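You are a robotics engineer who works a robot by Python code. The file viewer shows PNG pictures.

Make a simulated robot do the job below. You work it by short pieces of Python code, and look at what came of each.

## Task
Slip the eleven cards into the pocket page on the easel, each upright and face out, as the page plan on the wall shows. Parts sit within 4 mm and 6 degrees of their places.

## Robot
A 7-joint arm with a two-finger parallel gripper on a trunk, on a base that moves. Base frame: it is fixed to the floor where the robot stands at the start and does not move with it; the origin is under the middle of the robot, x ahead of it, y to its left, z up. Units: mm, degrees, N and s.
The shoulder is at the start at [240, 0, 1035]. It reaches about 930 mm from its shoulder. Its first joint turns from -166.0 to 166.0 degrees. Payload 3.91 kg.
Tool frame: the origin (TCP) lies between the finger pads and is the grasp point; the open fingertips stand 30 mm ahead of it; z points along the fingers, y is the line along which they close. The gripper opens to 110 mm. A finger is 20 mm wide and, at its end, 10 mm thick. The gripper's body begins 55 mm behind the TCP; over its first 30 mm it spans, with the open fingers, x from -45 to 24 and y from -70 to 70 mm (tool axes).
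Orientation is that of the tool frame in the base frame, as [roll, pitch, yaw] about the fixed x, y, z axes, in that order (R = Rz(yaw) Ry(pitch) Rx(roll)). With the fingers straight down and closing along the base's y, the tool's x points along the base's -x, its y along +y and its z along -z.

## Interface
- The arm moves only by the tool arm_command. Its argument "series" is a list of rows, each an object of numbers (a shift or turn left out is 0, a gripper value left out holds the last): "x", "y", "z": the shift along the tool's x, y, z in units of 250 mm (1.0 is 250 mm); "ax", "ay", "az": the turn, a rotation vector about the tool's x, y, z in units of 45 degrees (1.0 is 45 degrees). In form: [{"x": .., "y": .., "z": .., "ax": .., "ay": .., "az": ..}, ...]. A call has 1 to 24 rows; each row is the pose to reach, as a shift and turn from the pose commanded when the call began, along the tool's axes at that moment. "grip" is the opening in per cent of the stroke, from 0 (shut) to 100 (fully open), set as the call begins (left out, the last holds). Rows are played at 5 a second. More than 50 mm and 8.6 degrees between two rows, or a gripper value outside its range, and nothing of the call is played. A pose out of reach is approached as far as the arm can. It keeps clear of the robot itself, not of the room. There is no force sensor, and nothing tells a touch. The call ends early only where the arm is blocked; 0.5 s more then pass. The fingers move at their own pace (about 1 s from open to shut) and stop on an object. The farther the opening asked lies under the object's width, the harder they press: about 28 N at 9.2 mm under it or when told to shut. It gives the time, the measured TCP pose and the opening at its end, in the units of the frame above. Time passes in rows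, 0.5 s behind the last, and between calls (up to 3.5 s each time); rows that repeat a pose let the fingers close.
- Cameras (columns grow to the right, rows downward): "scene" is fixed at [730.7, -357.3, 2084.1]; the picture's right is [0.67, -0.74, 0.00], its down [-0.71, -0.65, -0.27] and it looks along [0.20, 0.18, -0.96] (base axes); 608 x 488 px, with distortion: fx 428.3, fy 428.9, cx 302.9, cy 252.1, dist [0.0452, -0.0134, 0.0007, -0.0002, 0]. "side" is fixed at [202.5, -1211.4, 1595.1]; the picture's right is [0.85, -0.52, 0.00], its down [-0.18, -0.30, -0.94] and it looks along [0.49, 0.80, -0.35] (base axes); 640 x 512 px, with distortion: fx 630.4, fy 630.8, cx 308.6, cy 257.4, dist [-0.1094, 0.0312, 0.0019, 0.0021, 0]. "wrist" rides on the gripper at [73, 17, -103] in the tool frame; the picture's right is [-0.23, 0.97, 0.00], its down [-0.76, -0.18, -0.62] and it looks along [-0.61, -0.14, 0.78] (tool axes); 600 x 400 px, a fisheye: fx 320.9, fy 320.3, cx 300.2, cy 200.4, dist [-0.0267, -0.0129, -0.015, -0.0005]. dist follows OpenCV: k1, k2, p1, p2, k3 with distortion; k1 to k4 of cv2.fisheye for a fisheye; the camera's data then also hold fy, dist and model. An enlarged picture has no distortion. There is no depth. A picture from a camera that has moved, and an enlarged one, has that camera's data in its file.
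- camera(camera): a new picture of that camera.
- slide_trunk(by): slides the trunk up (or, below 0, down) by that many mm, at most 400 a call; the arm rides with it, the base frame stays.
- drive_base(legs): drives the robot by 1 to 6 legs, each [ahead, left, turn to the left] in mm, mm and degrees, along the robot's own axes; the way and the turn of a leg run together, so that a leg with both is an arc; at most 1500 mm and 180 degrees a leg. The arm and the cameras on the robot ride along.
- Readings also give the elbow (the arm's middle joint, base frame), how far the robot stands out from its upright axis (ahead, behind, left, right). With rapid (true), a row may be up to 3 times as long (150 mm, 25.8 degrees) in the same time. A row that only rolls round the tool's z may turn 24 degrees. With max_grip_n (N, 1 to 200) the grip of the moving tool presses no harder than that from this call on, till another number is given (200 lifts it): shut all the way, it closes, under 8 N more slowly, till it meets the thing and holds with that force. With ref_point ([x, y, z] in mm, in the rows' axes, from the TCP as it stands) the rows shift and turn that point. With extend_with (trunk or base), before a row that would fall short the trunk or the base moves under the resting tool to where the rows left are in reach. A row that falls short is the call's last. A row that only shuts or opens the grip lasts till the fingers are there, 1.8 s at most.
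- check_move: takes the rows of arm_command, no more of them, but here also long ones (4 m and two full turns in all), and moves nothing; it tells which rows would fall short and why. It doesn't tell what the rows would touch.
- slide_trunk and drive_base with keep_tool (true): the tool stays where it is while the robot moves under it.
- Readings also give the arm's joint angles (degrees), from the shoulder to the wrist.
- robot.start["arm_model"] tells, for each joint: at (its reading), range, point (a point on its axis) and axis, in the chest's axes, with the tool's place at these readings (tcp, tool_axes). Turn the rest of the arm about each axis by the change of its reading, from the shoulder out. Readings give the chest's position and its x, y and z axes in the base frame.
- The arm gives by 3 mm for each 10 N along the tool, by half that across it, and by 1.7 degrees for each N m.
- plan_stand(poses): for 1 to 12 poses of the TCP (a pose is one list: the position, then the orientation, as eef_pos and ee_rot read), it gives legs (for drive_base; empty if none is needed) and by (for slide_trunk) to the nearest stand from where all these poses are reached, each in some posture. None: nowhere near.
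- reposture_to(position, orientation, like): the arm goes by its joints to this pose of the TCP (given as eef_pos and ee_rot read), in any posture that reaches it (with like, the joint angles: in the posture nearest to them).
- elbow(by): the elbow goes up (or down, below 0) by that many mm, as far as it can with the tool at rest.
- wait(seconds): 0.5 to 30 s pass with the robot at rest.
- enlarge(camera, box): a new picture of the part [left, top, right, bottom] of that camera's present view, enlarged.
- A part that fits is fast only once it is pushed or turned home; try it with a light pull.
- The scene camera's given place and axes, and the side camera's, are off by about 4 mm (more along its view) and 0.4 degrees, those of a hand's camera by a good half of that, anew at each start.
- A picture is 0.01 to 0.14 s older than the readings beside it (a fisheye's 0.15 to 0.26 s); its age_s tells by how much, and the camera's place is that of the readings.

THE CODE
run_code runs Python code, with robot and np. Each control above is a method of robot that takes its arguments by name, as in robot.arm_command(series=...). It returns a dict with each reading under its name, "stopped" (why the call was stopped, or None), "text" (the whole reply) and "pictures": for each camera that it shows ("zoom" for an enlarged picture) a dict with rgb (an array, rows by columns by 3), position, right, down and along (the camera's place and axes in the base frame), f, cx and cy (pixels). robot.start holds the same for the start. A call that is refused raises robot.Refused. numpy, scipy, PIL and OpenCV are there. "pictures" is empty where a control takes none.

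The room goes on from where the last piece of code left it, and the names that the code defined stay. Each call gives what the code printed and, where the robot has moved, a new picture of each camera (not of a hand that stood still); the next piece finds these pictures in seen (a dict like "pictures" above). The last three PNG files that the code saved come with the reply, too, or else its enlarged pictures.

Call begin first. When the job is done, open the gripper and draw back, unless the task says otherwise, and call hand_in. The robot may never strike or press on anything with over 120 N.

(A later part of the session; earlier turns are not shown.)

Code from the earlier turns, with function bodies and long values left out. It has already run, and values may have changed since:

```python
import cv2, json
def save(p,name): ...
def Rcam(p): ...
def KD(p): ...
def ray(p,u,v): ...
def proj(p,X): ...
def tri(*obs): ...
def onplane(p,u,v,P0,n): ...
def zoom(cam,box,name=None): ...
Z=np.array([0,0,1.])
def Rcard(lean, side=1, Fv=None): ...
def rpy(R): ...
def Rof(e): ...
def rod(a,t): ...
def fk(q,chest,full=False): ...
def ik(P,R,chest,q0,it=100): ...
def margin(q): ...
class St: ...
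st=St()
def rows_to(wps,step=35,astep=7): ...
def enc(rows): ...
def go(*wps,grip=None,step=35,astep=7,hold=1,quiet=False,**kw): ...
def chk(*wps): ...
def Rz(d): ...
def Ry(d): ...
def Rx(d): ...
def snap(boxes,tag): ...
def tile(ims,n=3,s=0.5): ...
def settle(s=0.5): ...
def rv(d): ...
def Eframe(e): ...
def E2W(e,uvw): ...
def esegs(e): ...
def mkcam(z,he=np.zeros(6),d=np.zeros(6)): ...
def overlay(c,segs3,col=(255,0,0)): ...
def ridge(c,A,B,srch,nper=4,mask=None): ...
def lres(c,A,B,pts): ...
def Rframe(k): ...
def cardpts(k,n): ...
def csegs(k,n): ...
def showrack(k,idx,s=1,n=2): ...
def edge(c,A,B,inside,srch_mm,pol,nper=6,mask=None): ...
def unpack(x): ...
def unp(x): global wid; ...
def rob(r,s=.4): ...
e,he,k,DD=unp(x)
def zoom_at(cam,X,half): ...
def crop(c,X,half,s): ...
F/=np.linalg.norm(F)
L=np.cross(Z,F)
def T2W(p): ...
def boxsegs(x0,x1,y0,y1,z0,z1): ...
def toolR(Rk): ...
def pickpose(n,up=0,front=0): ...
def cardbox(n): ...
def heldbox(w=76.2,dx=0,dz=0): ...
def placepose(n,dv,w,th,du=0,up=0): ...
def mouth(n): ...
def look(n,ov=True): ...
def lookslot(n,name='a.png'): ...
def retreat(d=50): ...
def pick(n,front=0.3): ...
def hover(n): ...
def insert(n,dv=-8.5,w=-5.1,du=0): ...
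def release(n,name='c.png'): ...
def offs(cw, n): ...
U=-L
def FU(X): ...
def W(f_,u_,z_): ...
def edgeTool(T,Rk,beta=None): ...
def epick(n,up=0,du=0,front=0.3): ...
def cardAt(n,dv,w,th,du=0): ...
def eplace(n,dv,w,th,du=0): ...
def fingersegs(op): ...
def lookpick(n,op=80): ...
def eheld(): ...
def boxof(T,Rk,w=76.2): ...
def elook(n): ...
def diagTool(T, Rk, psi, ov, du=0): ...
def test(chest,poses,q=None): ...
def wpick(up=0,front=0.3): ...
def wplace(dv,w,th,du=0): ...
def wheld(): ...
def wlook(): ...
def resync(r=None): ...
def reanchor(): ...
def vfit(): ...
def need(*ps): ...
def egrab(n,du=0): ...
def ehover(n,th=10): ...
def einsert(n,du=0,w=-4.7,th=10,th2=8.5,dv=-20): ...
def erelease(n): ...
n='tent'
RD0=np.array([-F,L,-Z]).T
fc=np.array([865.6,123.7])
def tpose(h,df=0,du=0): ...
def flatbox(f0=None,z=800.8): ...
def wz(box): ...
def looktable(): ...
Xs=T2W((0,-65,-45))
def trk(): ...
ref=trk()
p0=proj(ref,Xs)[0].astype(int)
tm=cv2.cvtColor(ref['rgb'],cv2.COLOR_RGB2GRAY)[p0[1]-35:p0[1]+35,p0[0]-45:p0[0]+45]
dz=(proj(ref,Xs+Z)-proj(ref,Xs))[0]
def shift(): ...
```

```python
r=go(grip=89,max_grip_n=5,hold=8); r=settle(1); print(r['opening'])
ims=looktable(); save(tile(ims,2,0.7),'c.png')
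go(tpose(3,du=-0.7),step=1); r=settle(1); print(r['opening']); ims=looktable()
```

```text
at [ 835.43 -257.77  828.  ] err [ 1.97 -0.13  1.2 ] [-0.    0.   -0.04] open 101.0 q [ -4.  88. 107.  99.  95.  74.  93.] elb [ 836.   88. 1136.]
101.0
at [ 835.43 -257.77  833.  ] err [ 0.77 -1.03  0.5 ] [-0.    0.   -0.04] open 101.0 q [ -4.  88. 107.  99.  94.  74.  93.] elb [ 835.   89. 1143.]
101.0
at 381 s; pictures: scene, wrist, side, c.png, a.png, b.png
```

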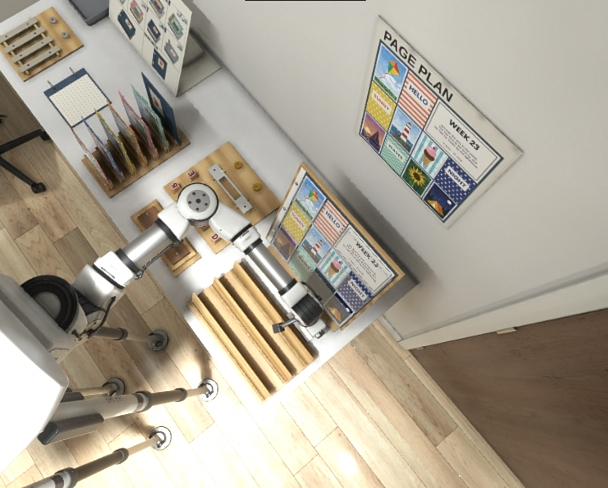

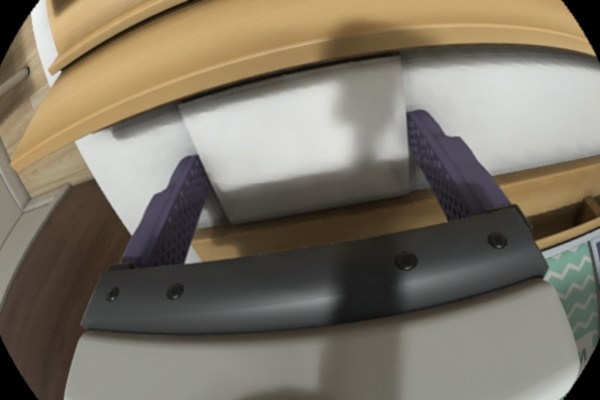

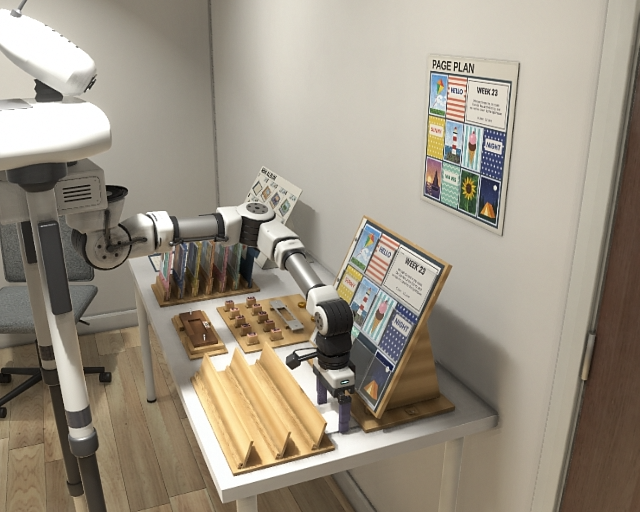

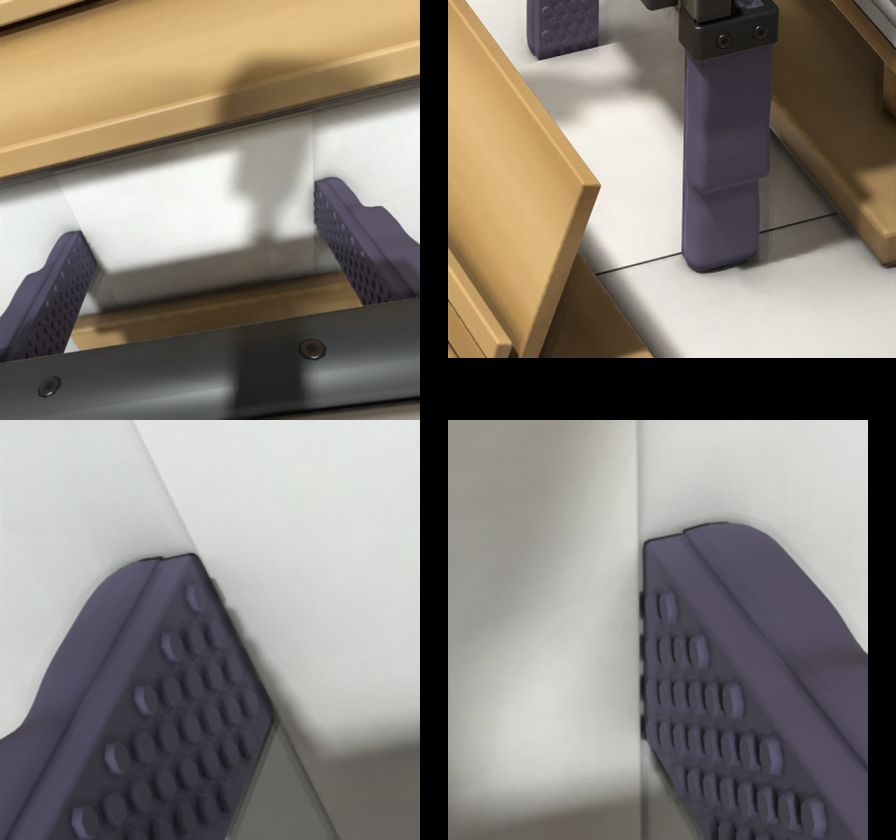

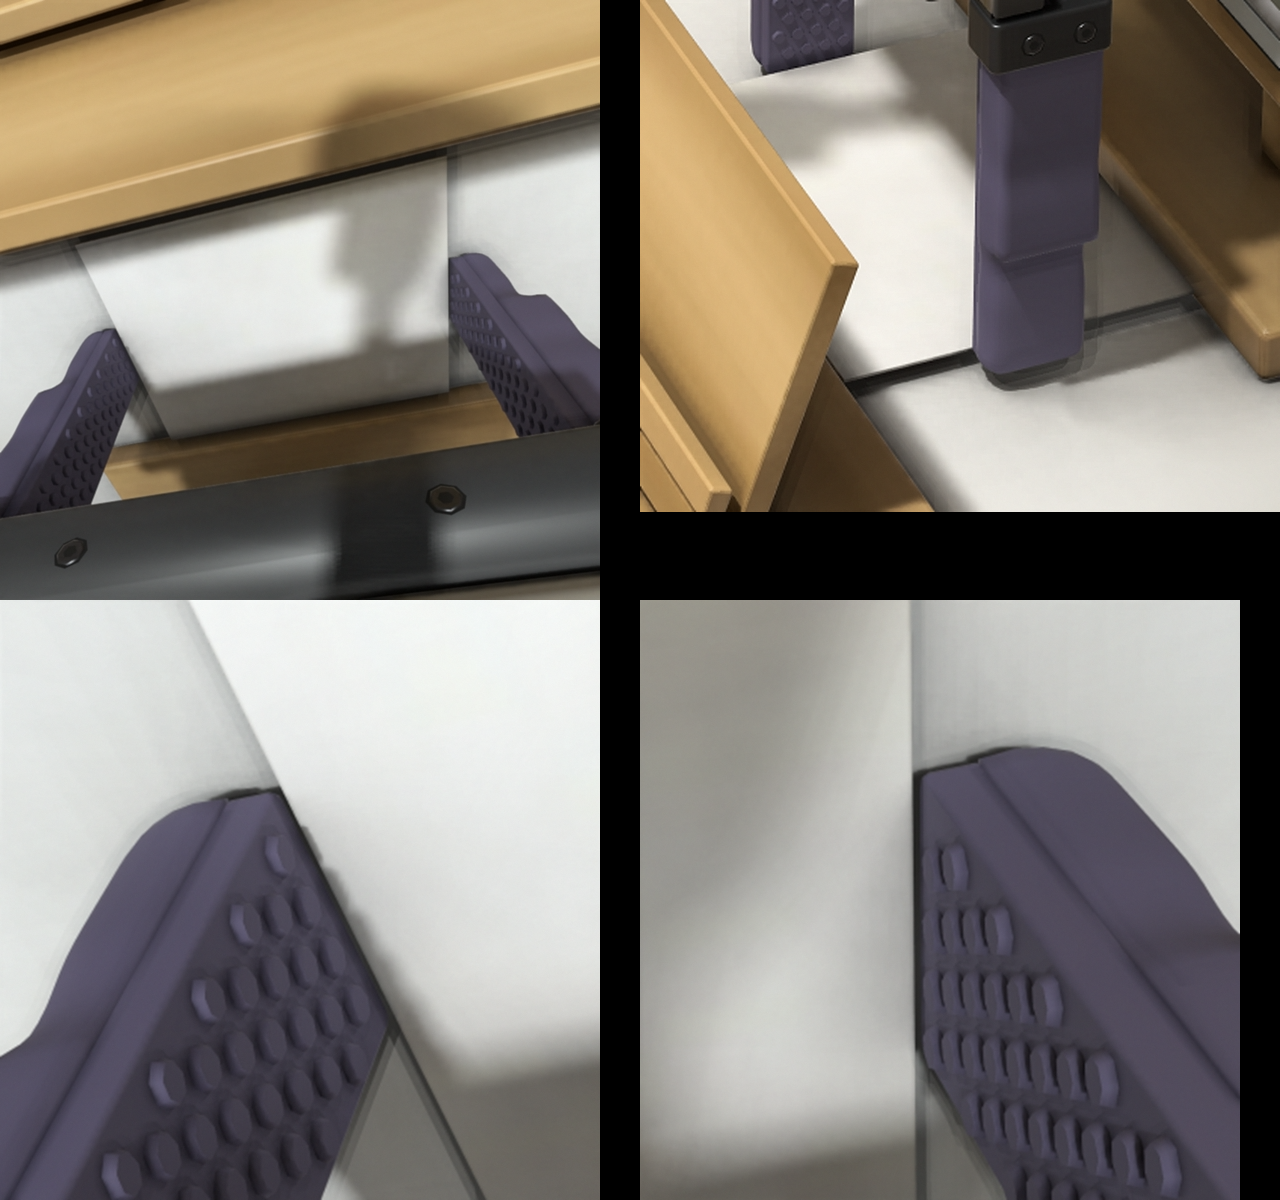

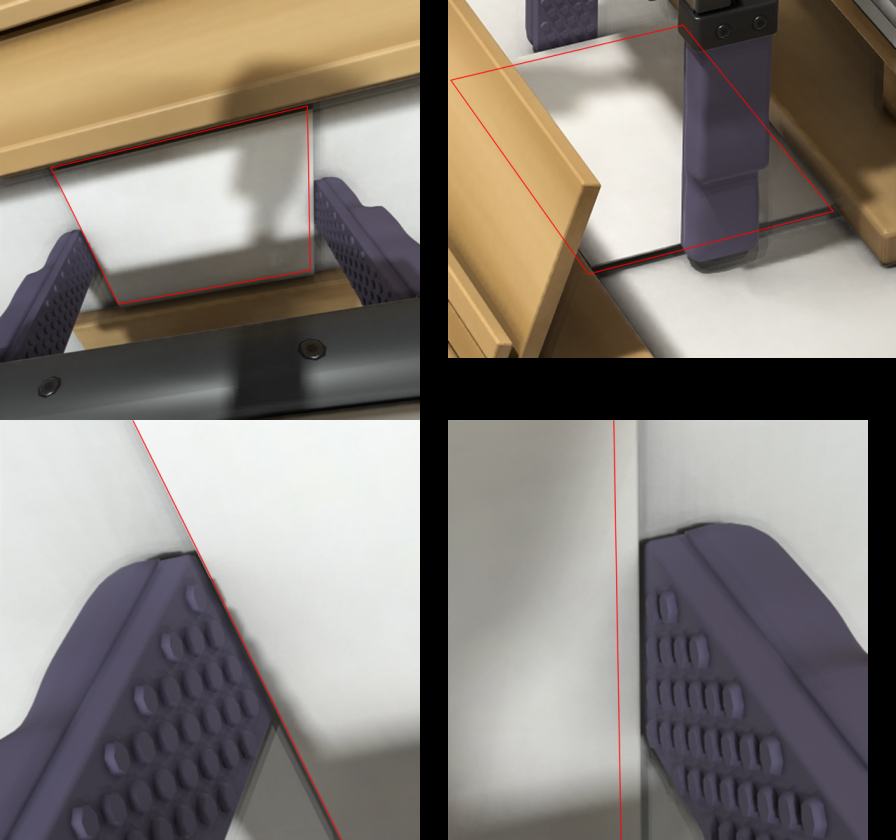

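```python
c=zoom_at('side',W(690,222,868),40); c3=zoom_at('scene',W(690,222,868),30)
save(tile([c,c3],2,1),'a.png')
for n_ in ('hello','waves','ice'): 
    T,Rk=cardpts(k,n_); print(FU(T),[FU(T-Rk[:,1]*d) for d in (40,101.6)])
```

```text
[669.4  176.05 911.96] [array([655.7 , 176.08, 874.38]), array([634.61, 176.13, 816.5 ])]
[744.33 176.   911.96] [array([730.63, 176.03, 874.38]), array([709.54, 176.08, 816.5 ])]
[819.26 175.96 911.96] [array([805.56, 175.99, 874.38]), array([784.47, 176.04, 816.5 ])]
at 381 s; pictures: a.png
```

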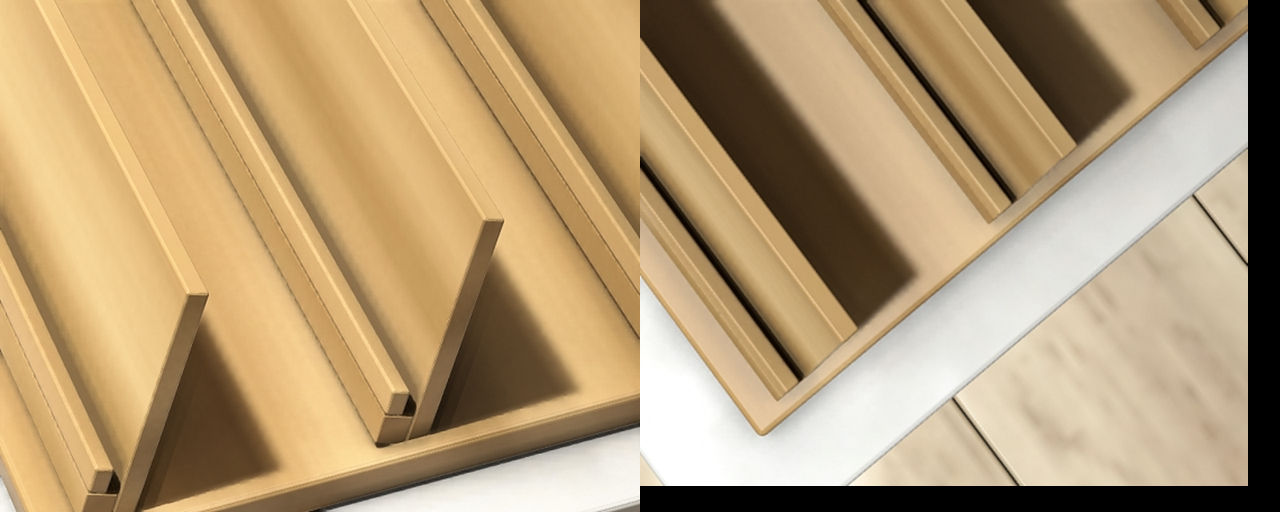

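```python
for nm,a,b in [('ridge0 front',(188,294),(842-640,340)),('ridge0 back',(208,294),(858-640,327)),('ridge1 front',(484,220),(1062-640,157)),('ridge1 back',(503,220),(1077-640,145)),('lip0 front',(93,472),(781-640,399)),('lip0 back',(112,470),(797-640,385)),('lip1 front',(390,394),(992-640,220)),('lip1 back',(408,392),(1006-640,208))]:
    X,er=tri((c,*a),(c3,*b)); print(nm,FU(X),er, FU(onplane(c,*a,U*222.5,U)))
```

```text
ridge0 front [654.08 222.57 867.73] [0.4, 0.4] [654.48 222.5  867.54]
ridge0 back [659.15 222.58 866.27] [0.2, 0.2] [659.38 222.5  866.14]
ridge1 front [728.9  222.78 867.96] [0.3, 0.3] [729.32 222.5  867.64]
ridge1 back [733.87 222.85 866.62] [0.2, 0.2] [734.22 222.5  866.28]
lip0 front [628.08 223.8  825.34] [0.9, 0.9] [629.34 222.5  823.93]
lip0 back [633.21 223.53 824.12] [0.5, 0.5] [634.   222.5  823.08]
lip1 front [702.71 223.45 825.32] [1.2, 1.2] [704.29 222.5  824.12]
lip1 back [707.54 223.32 824.38] [1.0, 1.0] [708.93 222.5  823.33]
at 381 s; pictures: none, as the robot has not moved
```

```python
RS=np.array([U,-F,-Z]).T; print(np.linalg.det(RS))
RF,RU=686.1,120.
wps=[(W(864.8,123,850),RD0,4),(W(863,123,915),RD0,10),(W(800,122,922),RD0,14),(W(RF,RU,922),RS,12),(W(RF,RU,903),RS,5)]
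need(*[w[:2] for w in wps])
r=go(*wps,astep=6); r=settle(); print(r['opening'])
def tipbox():
    c_=[T2W((a*38.1,b*50.8,29.6)) for a,b in ((-1,-1),(1,-1),(1,1),(-1,1))]
    return [(c_[i],c_[(i+1)%4]) for i in range(4)]
def ridgesegs(): return [(W(f_,-100,867.8),W(f_,222.5,867.8)) for f_ in (654.3,729.2)]
def lookridge():
    cw=wz([150,40,470,260]); c=zoom_at('side',W(RF,RU+10,875),40); ims=[cw,c]
    save(tile(ims,2,1),'a.png'); save(tile([overlay(dict(i,rgb=overlay(i,ridgesegs(),(0,255,0))),tipbox()) for i in ims],2,1),'b.png'); return ims
ims=lookridge()
```

```text
1.0000000000000002
at [ 658.64 -226.54  903.  ] err [ 2.26 -0.96  1.8 ] [ 0.02  0.1  -0.14] open 101.0 q [ -2.  96. 102. 128.  93.  77. -26.] elb [ 838.   77. 1195.]
101.0
at 390 s; pictures: scene, wrist, side, a.png, b.png
```

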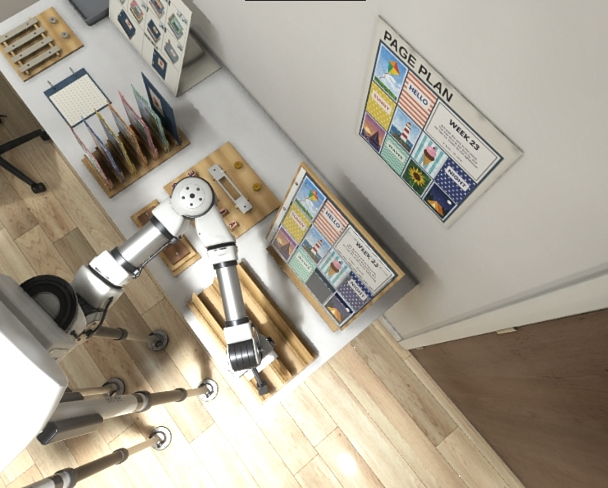

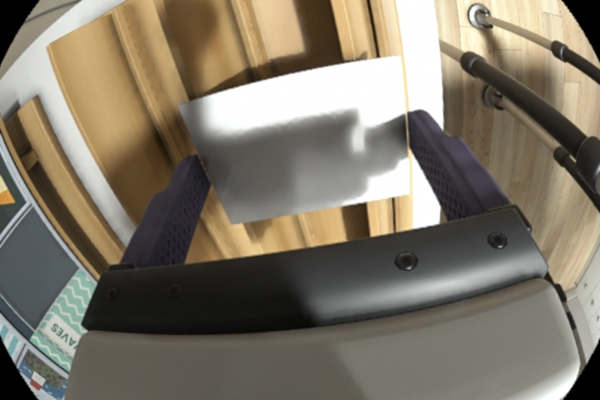

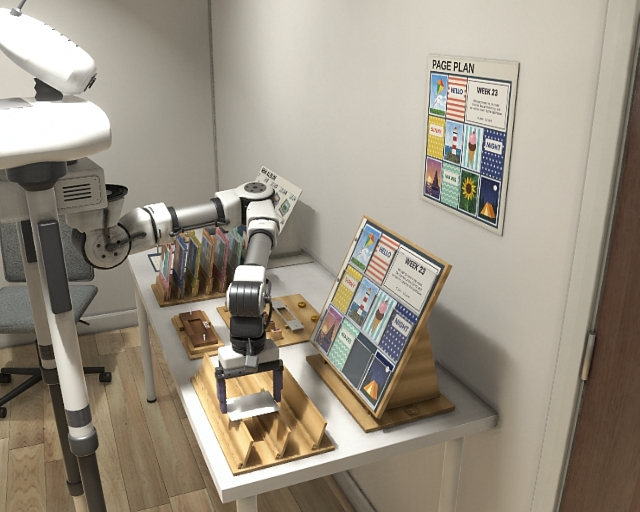

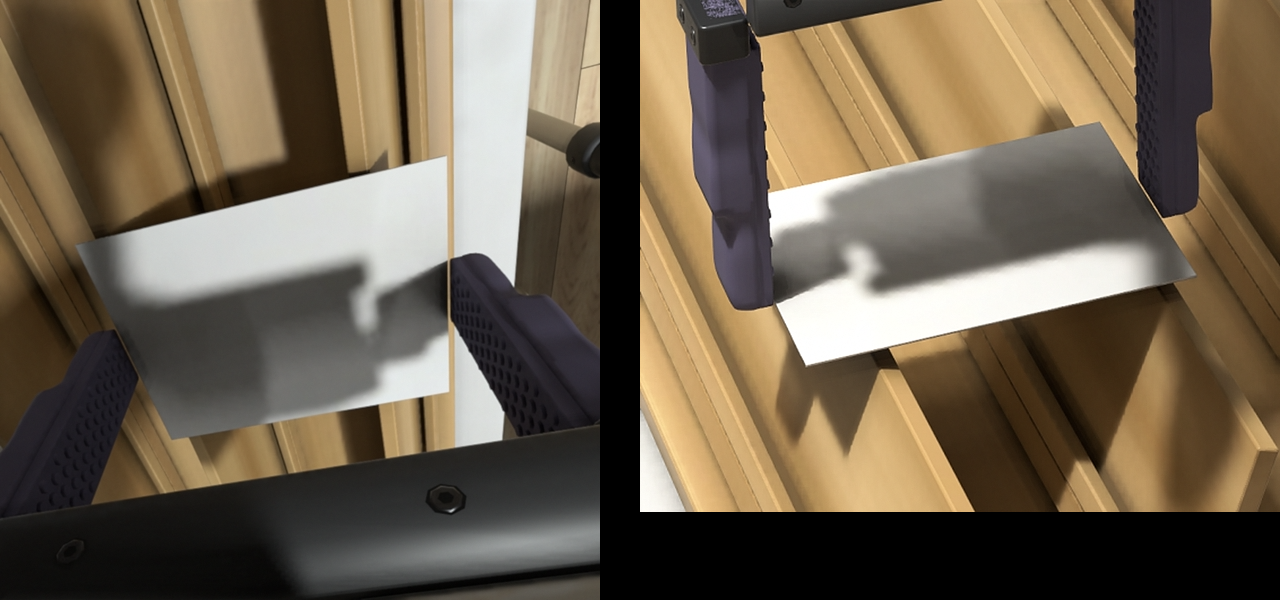

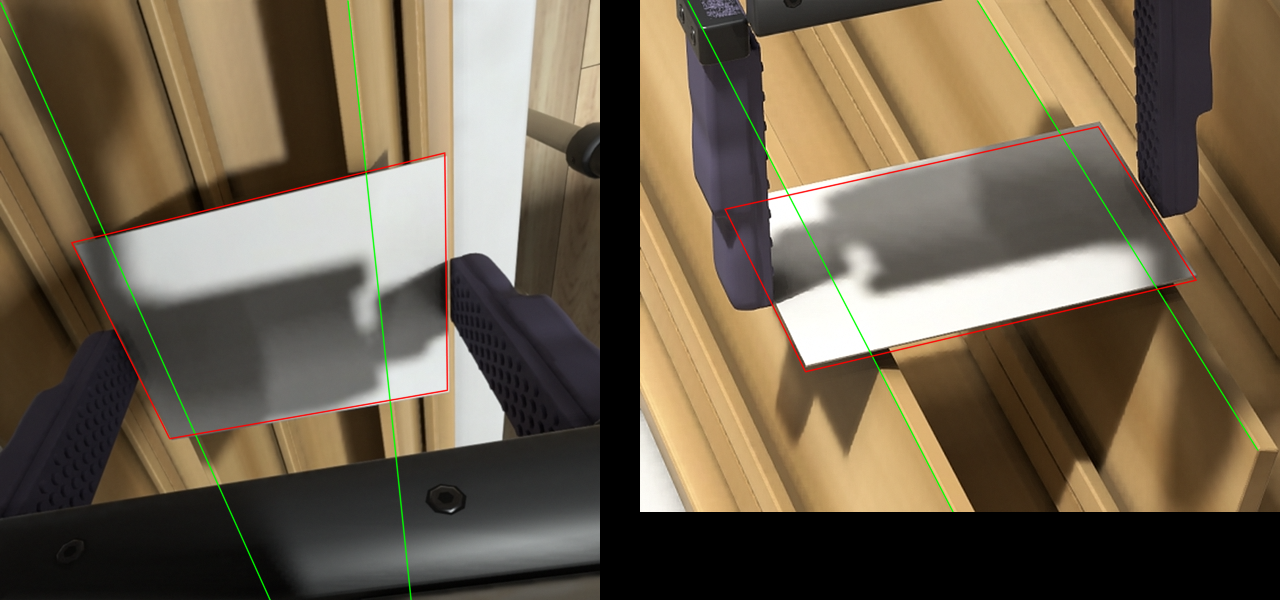

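```python
go((W(RF,RU,897.0),RS),step=1.5,quiet=True); r=go(grip=97,hold=3); settle()
ims=lookridge(); save(tile(ims,2,0.7),'c.png')
go((W(RF,RU,892.5),RS),step=1.5,quiet=True); r=go(grip=89,max_grip_n=6,hold=7,quiet=True); r=settle(); print(r['opening'])
ims=lookridge()
```

```text
at [ 658.64 -226.54  897.  ] err [ 2.76 -0.76  1.4 ] [ 0.02  0.1  -0.14] open 107.0 q [ -2.  95. 103. 128.  94.  76. -26.] elb [ 837.   74. 1188.]
101.2
at 397 s; pictures: scene, wrist, side, c.png, a.png, b.png
```

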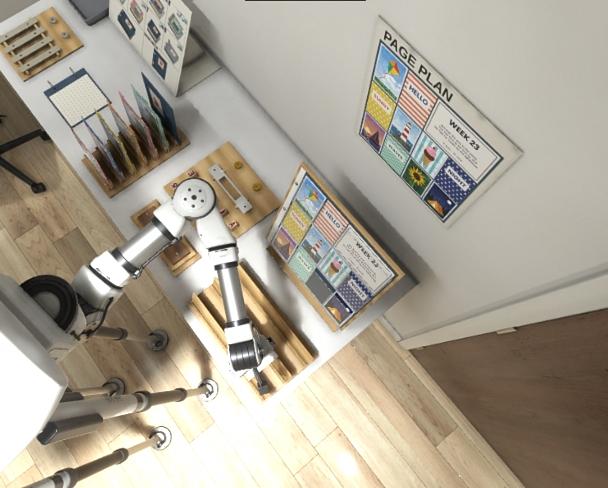

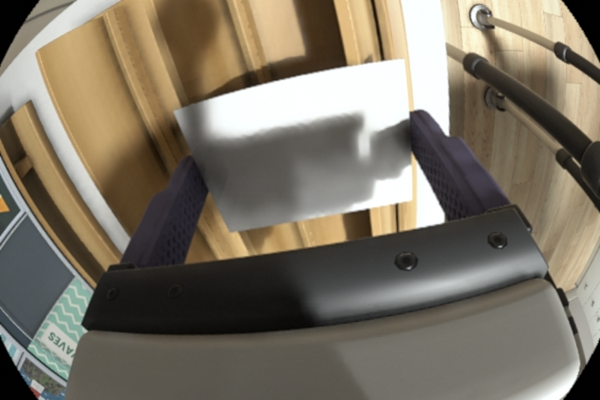

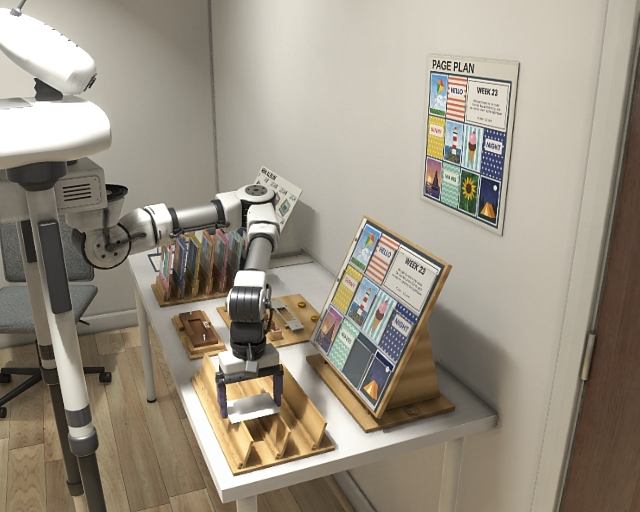

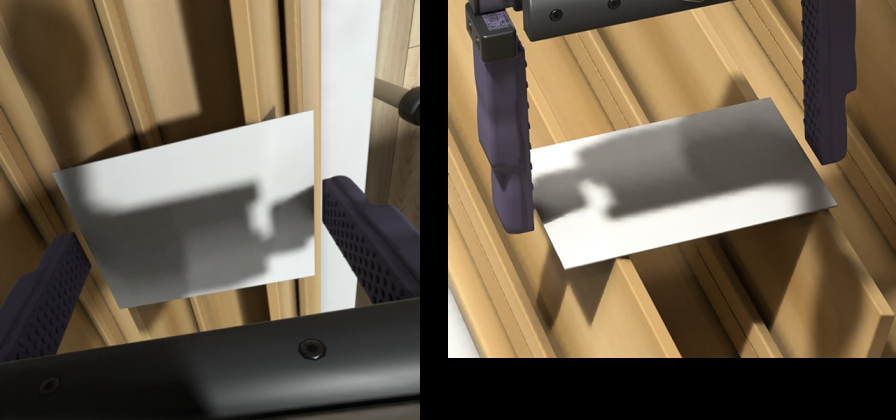

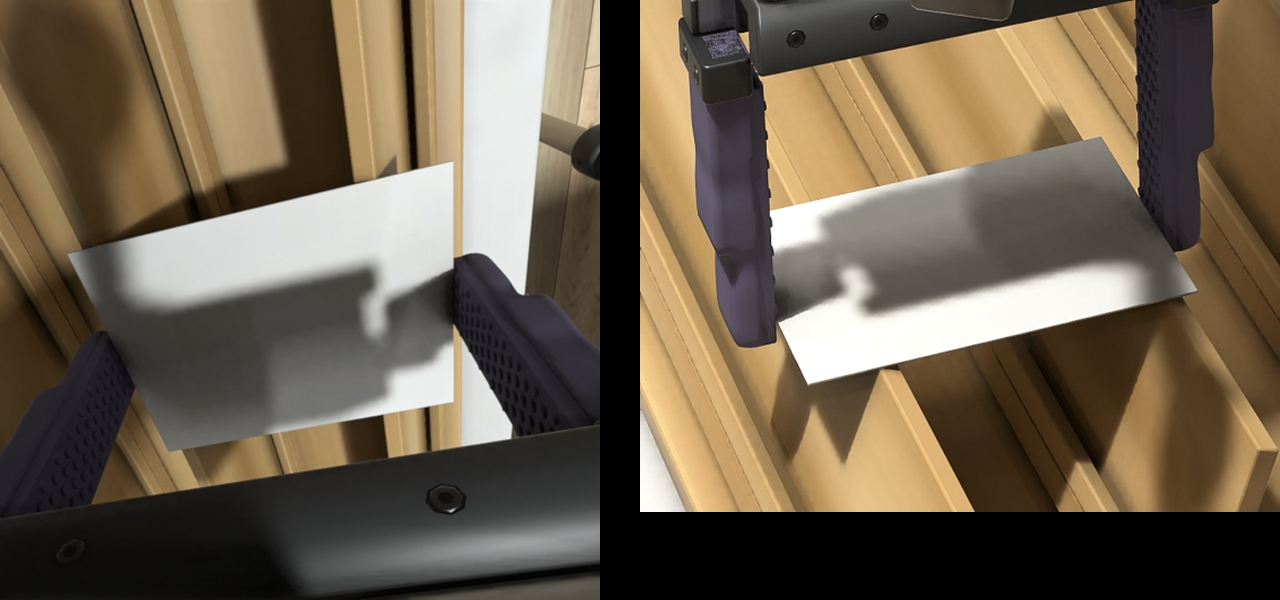

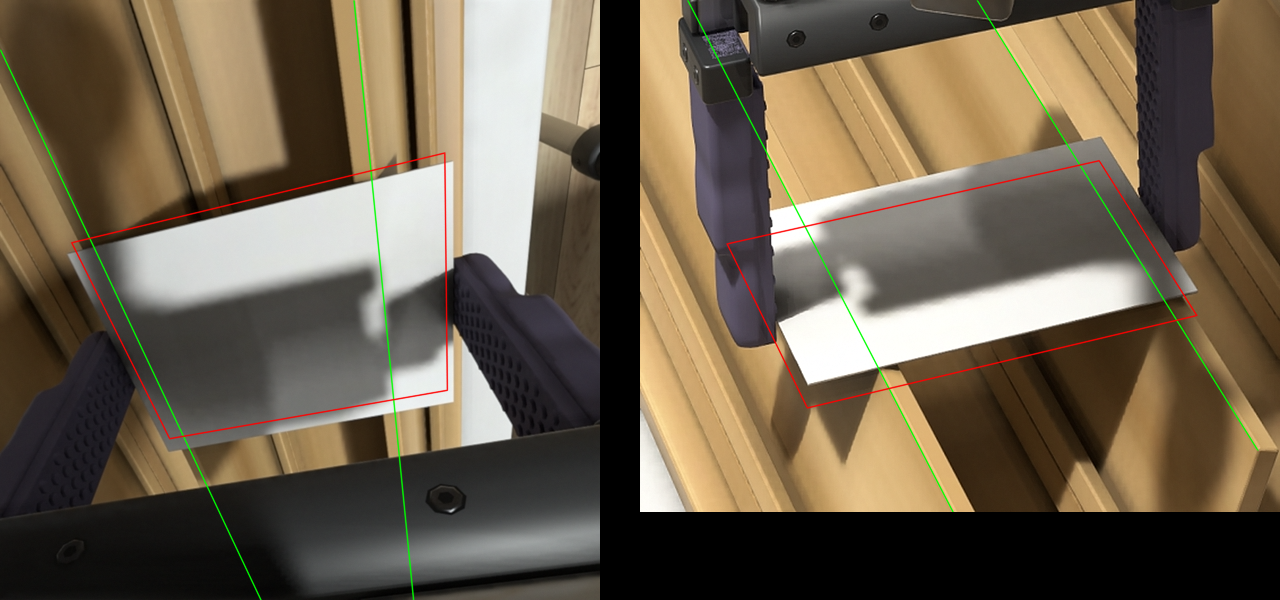

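```python
Rt=rv(F*50)@RS; print(FU(Rt[:,2]))
if FU(Rt[:,2])[1]<0: Rt=rv(-F*50)@RS
wps=[(W(RF,RU,915),RS,6),(W(RF+20,RU+20,975),RS,15),(W(RF+50,RU+40,985),Rt,15)]
need(*[w[:2] for w in wps])
go(*wps,astep=5); r=settle(); print(r['opening'])
c=zoom_at('side',T2W((0,0,25)),40); save(c,'a.png')
```

```text
[-0.   -0.77 -0.64]
at [ 701.72 -273.92  985.  ] err [1.28 0.02 0.7 ] [-0.1   0.02 -0.04] open 101.2 q [-28.  78.  94. 136. 110.  46. -12.] elb [ 802.  233. 1089.]
101.2
at 402 s; pictures: scene, wrist, side, a.png
```

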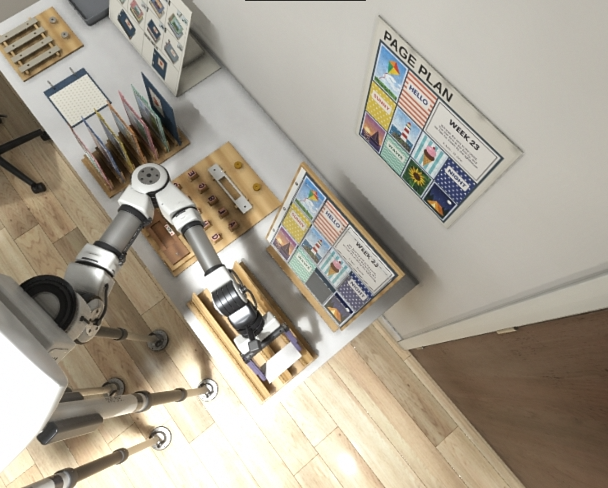

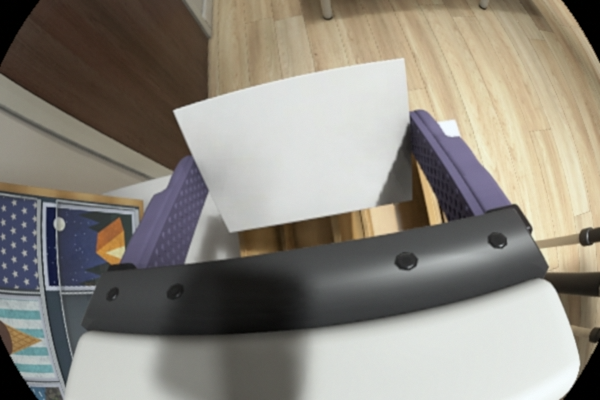

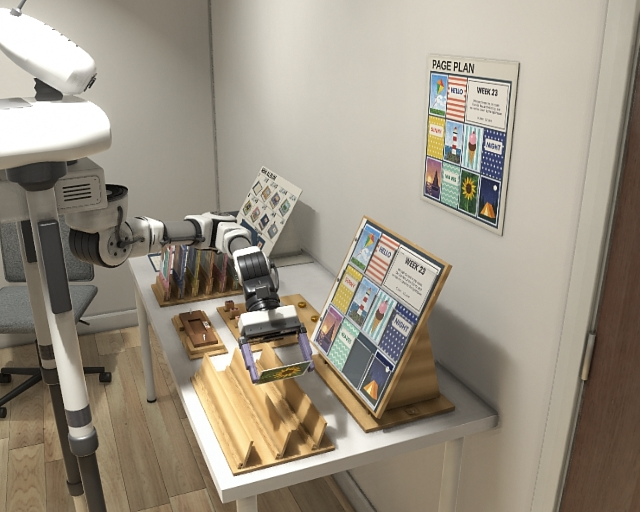

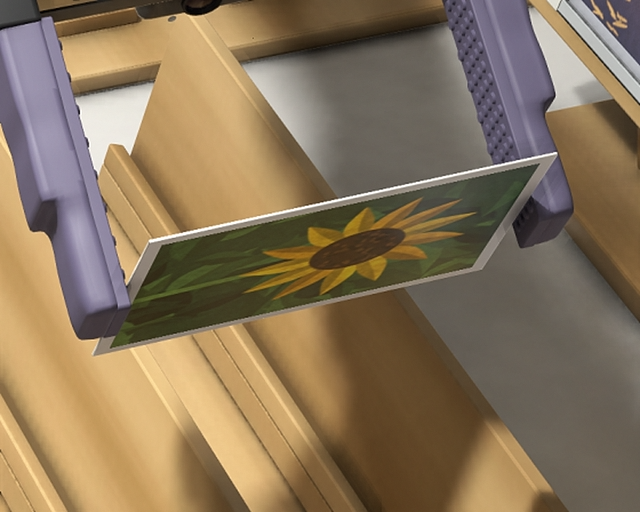

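```python
RS2=np.array([-U,F,-Z]).T
wps=[(W(RF+20,RU+20,965),RS,15),(W(RF+10,RU+10,950),RD0,15),(W(RF,RU,940),RS2,15),(W(RF,RU,900),RS2,6)]
need(*[w[:2] for w in wps])
go(*wps,astep=7); r=settle(); print(r['opening'])
def tipbox():
    c_=[T2W((a*38.1,b*50.8,24.6)) for a,b in ((-1,-1),(1,-1),(1,1),(-1,1))]
    return [(c_[i],c_[(i+1)%4]) for i in range(4)]
ims=lookridge()
```

```text
would fall short: row 3, 4 (row 3: joint 6, 7 at its end (1 is at the shoulder); short by 4.0 mm and 32.0 degrees; another posture of the arm reaches the last pose; with extend_with the robot looks for a place from which the rows are in reach)
Traceback (most recent call last):
  File "code83", line 4, in <module>
    need(*[w[:2] for w in wps])
    ~~~~^^^^^^^^^^^^^^^^^^^^^^^
  File "code61", line 5, in need
    if 'every row is in reach' not in s_: print(s_); raise RuntimeError('reach')
                                                     ^^^^^^^^^^^^^^^^^^^^^^^^^^^
RuntimeError: reach
at 402 s; pictures: scene, wrist, side
```

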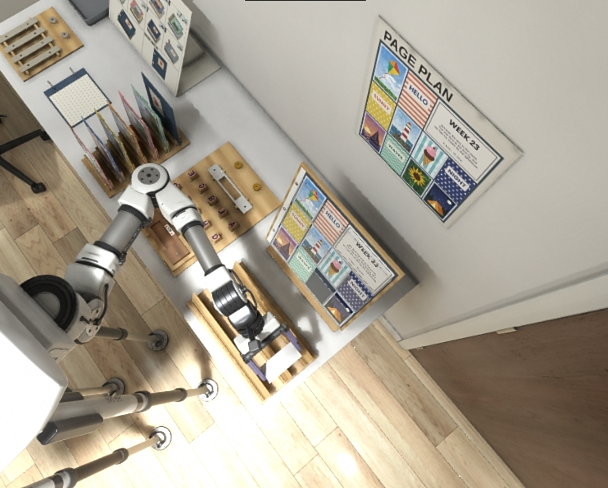

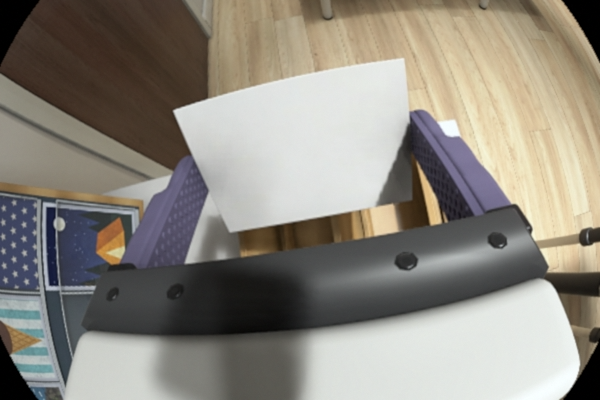

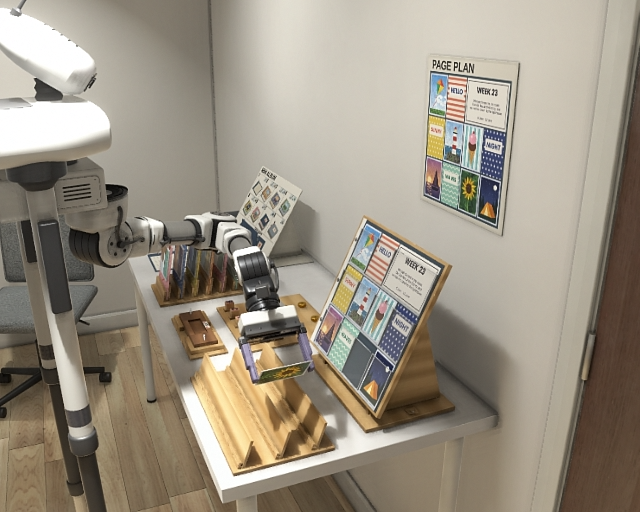

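```python
go(*wps[:2],astep=7); r=settle(); print(r['opening'],r['text'])
chk(*[w[:2] for w in wps[2:]])
```

```text
at [ 666.94 -237.99  950.  ] err [ 1.46 -0.51  0.3 ] [ 0.13  0.18 -0.14] open 101.2 q [ -3.  97.  94. 127.  86.  83.  66.] elb [ 832.   81. 1200.]
101.2 clock: 407.1
eef_pos: [668.6, -238.6, 950.6]
ee_rot: [179.9, -0.1, 170.9]
opening: 101.2
joint angles: [-2.8, 96.9, 93.7, 126.5, 86.5, 82.9, 66.0]
elbow: [832.2, 80.9, 1199.9]
trunk travel left (down, up): [-672.0, 10.0]
robot x, y, heading: [230.6, 94.2, 0.1]
stands out: [669.0, 340.0, 340.0, 402.0]
chest position: [376.0, 96.3, 1157.1]
chest axes: [[1.0, 0.0037, 0.0], [-0.0037, 1.0, 0.0], [0.0, 0.0, 1.0]]
every row is in reach
at 407 s; pictures: scene, wrist, side
```

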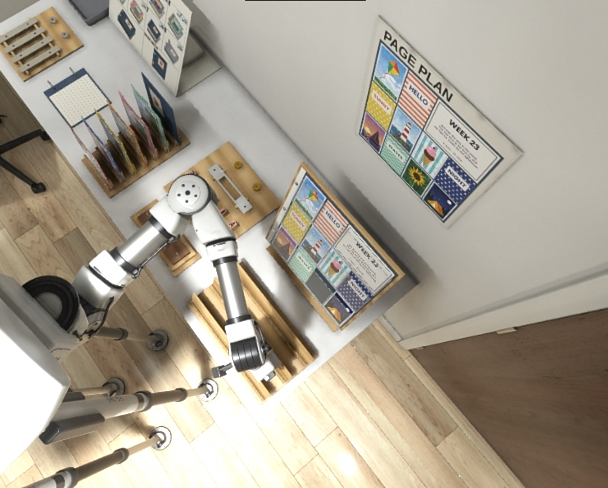

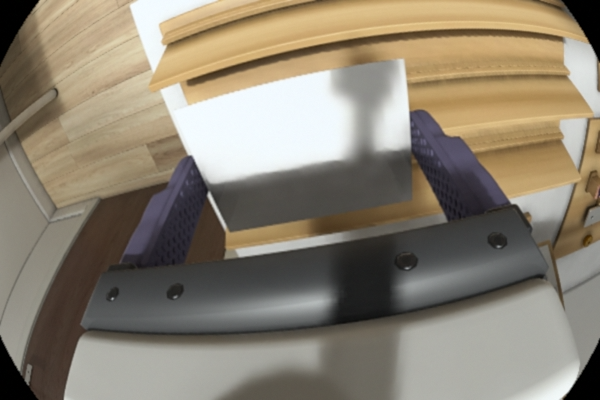

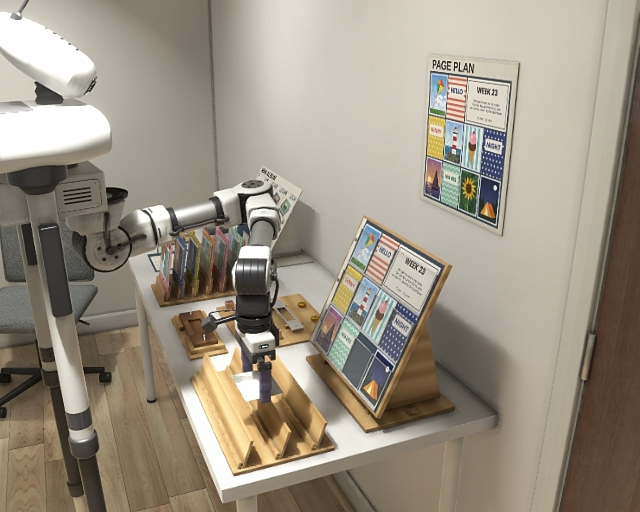

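```python
go(*wps[2:],astep=7); r=settle(); print(r['opening']); ims=lookridge()
```

```text
at [ 658.64 -226.54  900.  ] err [ 0.96 -1.66  2.1 ] [ 0.13  0.18 -0.24] open 101.2 q [ -3.  93.  99. 128.  93.  81. 154.] elb [ 838.   83. 1166.]
101.2
at 412 s; pictures: scene, wrist, side, a.png, b.png
```

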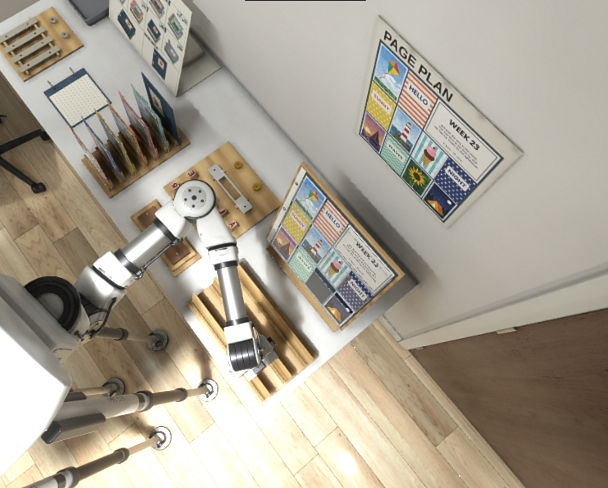

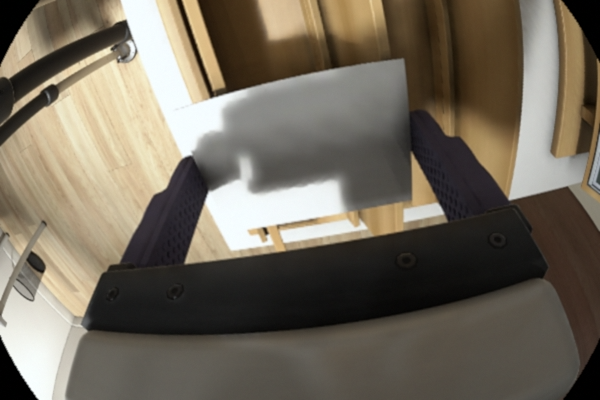

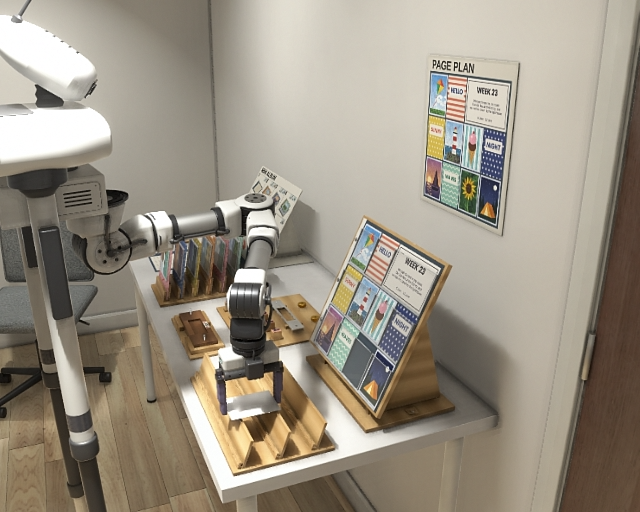

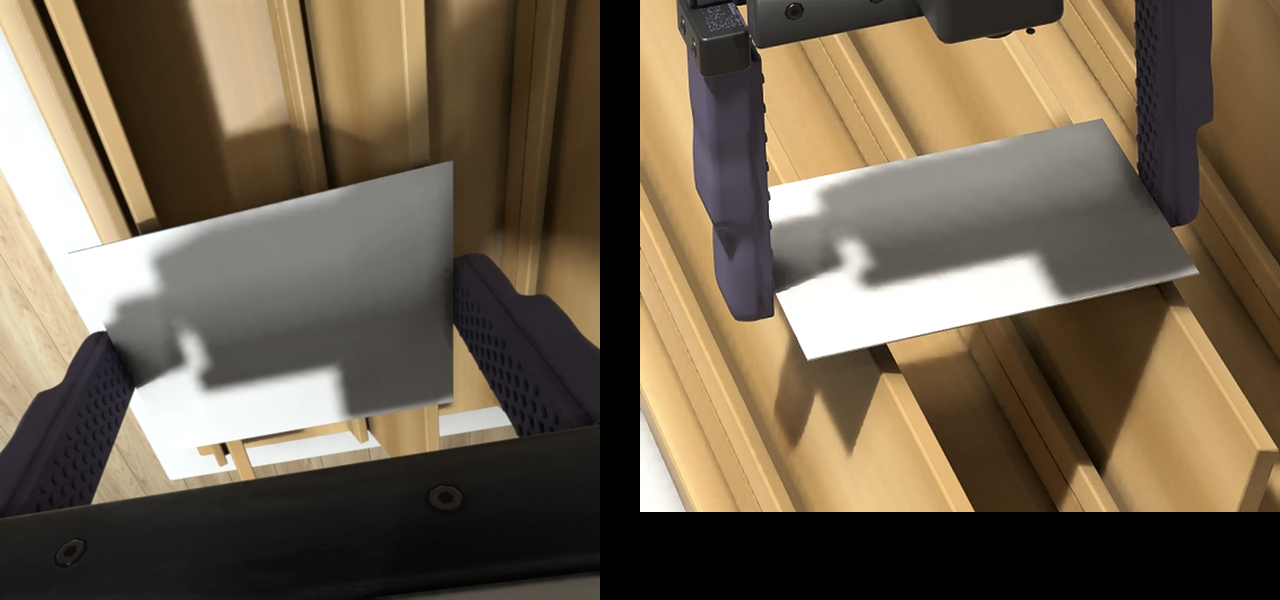

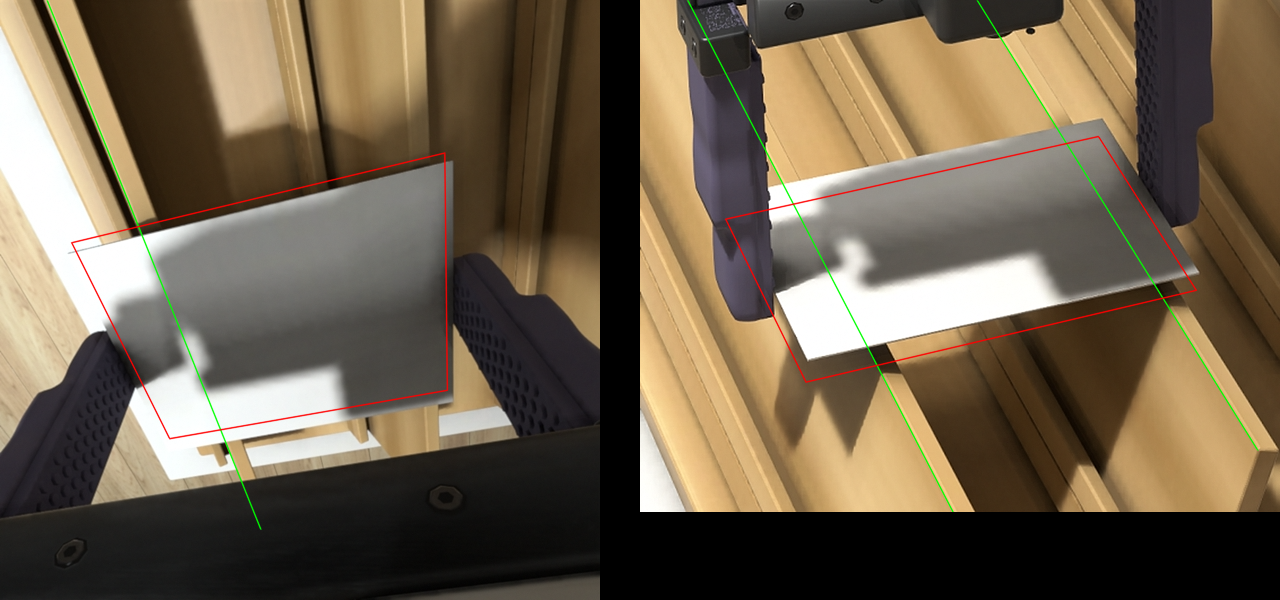

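```python
go((W(RF,RU,892.7),RS2),step=1.5,quiet=True); r=go(grip=97,hold=3,quiet=True); settle()
go((W(RF,RU,910),RS2),step=4,quiet=True); go((W(RF,RU,1000),RD0),step=20); r=settle()
c=zoom_at('side',W(RF,RU+10,875),40); c3=zoom_at('scene',W(RF,RU,870),35); save(tile([c,c3],2,1),'a.png')
q_now=np.array(r['joint angles']); ch_now=np.array(r['chest position']); print(FU(ch_now))
RH=np.array([U,-Z,F]).T
def hp(back=0,up=0): return W(616.3-back,RU,868.6+up),RH
def rackT(row,u): 
    O_,R_=Rframe(k); Fr=np.cross(Z,R_[:,0]); Fr/=np.linalg.norm(Fr); T=O_+Fr*k[6]*row; return T+R_[:,0]*(u-T@U),R_
def pinchAt(T,Rk,ov): return T+Rk[:,1]*(30-ov),toolR(Rk)
ps=[('down',(W(620,RU,1020),RS)),('mid',(W(600,RU,980),rv(U*45)@RS)),('pre',hp(40,0)),('pinch',hp()),('lift',hp(0,90)),('mid',(W(640,RU,1020),rv(U*45)@RS)),('rack',pinchAt(*rackT(0,RU),11)),('edge',edgeTool(*rackT(0,RU))),('place',eplace('flower',5,-5,10))]
print(FU((rv(U*45)@RS)[:,2]))
for dF,dU,dz in [(-150,0,0),(-300,0,0),(-300,100,0),(-380,150,-50)]:
    print(dF,dU,dz); test(ch_now+F*dF+U*dU+Z*dz,ps)
```

```text
at [ 658.64 -226.54 1000.  ] err [ 2.36 -0.86  0.3 ] [-0.    0.    0.06] open 106.3 q [ -5. 103.  87. 128.  78.  85.  66.] elb [ 831.   93. 1234.]
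[ 357.02 -154.55 1150.7 ]
[ 0.71 -0.   -0.71]
-150 0 0
  down       [ -8. 101.  85. 117.  78.  89. -11.] err 0.0 marg 23 elbow FU [ 653. -240. 1225.]
  mid        [  6. 110. 103. 137. 118.  99. -46.] err 0.0 marg 10 elbow FU [ 649. -152. 1263.]
  pre        [ 56. 101. 147. 123. 123. 115. -92.] err 72.5 marg 0 elbow FU [ 536.  105. 1192.]
  pinch      [ 48. 101. 147. 121. 133. 115. -85.] err 63.9 marg 0 elbow FU [ 573.   70. 1190.]
  lift       [ 47. 116. 147. 131. 127. 115. -83.] err 29.4 marg 0 elbow FU [ 560.   51. 1281.]
  mid        [ -0. 110.  96. 134. 117.  98. -35.] err 0.0 marg 13 elbow FU [ 647. -191. 1269.]
  rack       [-6. 92. 96. 97. 69. 87.  9.] err 0.0 marg 28 elbow FU [ 662. -230. 1159.]
  edge       [ -8.  92.  96. 110.  85.  83.  87.] err 0.0 marg 32 elbow FU [ 661. -239. 1161.]
  place      [ 24.  98.  90.  11.  88.  97. 154.] err 0.5 marg 9 elbow FU [ 641.  -44. 1199.]
-300 0 0
  down       [ -5. 101.  90.  92.  79.  90.  13.] err 0.0 marg 23 elbow FU [ 507. -223. 1219.]
  mid        [ -5. 103. 102. 121. 128.  88. -21.] err 0.0 marg 21 elbow FU [ 506. -224. 1223.]
  pre        [ 28.  98. 147. 113. 158. 115. -65.] err 1.9 marg 0 elbow FU [ 491.  -37. 1171.]
  pinch      [ 25.  98. 147. 108. 161. 109. -62.] err 0.9 marg 0 elbow FU [ 498.  -55. 1173.]
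  lift       [ 21. 110. 141. 118. 157. 108. -58.] err 0.0 marg 6 elbow FU [ 491.  -79. 1250.]
  mid        [ -7. 104.  97. 115. 125.  86. -13.] err 0.0 marg 20 elbow FU [ 502. -235. 1232.]
  rack       [ 5. 92. 98. 60. 68. 95. 34.] err 0.0 marg 20 elbow FU [ 517. -158. 1156.]
  edge       [ -2.  91.  96.  80.  83.  86. 111.] err 0.0 marg 29 elbow FU [ 516. -203. 1155.]
  place      [ 15.  98.  94.  23.  83.  92. 151.] err 131.9 marg 21 elbow FU [ 507.  -99. 1197.]
-300 100 0
  down       [-20. 101.  88. 102.  79.  90.  17.] err 0.0 marg 23 elbow FU [ 480. -214. 1221.]
  mid        [-23. 101. 100. 132. 133.  86. -16.] err 0.0 marg 15 elbow FU [ 474. -230. 1214.]
  pre        [ 17. 100. 147. 124. 164. 115. -69.] err 40.9 marg 0 elbow FU [ 510.   -3. 1181.]
  pinch      [ 15. 101. 147. 120. 164. 111. -68.] err 35.8 marg 0 elbow FU [ 511.  -15. 1191.]
  lift       [ 11. 114. 147. 129. 164. 109. -65.] err 2.1 marg 0 elbow FU [ 495.  -39. 1273.]
  mid        [-25. 102.  94. 126. 128.  84.  -8.] err 0.0 marg 21 elbow FU [ 469. -236. 1223.]
  rack       [-9. 93. 99. 73. 68. 94. 36.] err 0.0 marg 21 elbow FU [ 508. -149. 1167.]
  edge       [-16.  92.  96.  91.  84.  86. 115.] err 0.0 marg 29 elbow FU [ 496. -192. 1159.]
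  place      [ 17.  97.  95.   5.  85.  95. 167.] err 114.1 marg 3 elbow FU [ 505.   15. 1194.]
-380 150 -50
  down       [-21. 104.  87.  86.  76.  94.  33.] err 0.0 marg 20 elbow FU [ 396. -162. 1191.]
  mid        [-32.  99.  91. 123. 128.  80.   2.] err 0.0 marg 24 elbow FU [ 366. -229. 1157.]
  pre        [  7. 111. 147. 124. 164. 104. -68.] err 39.9 marg 0 elbow FU [ 423.  -13. 1203.]
  pinch      [  6. 111. 147. 119. 164.  97. -67.] err 41.5 marg 0 elbow FU [ 422.  -20. 1204.]
  lift       [  2. 124. 147. 126. 164.  92. -65.] err 21.0 marg 0 elbow FU [ 391.  -39. 1277.]
  mid        [-31. 101.  87. 115. 123.  78.   9.] err 0.0 marg 23 elbow FU [ 370. -219. 1171.]
  rack       [ -3.  96. 100.  49.  67. 103.  53.] err 0.0 marg 12 elbow FU [ 434.  -62. 1134.]
  edge       [-15.  95.  94.  74.  80.  91. 130.] err 0.0 marg 24 elbow FU [ 418. -133. 1131.]
  place      [  7. 101.  94.  17.  83.  97. 165.] err 189.7 marg 7 elbow FU [ 430.    4. 1168.]
at 421 s; pictures: scene, wrist, side, a.png
```

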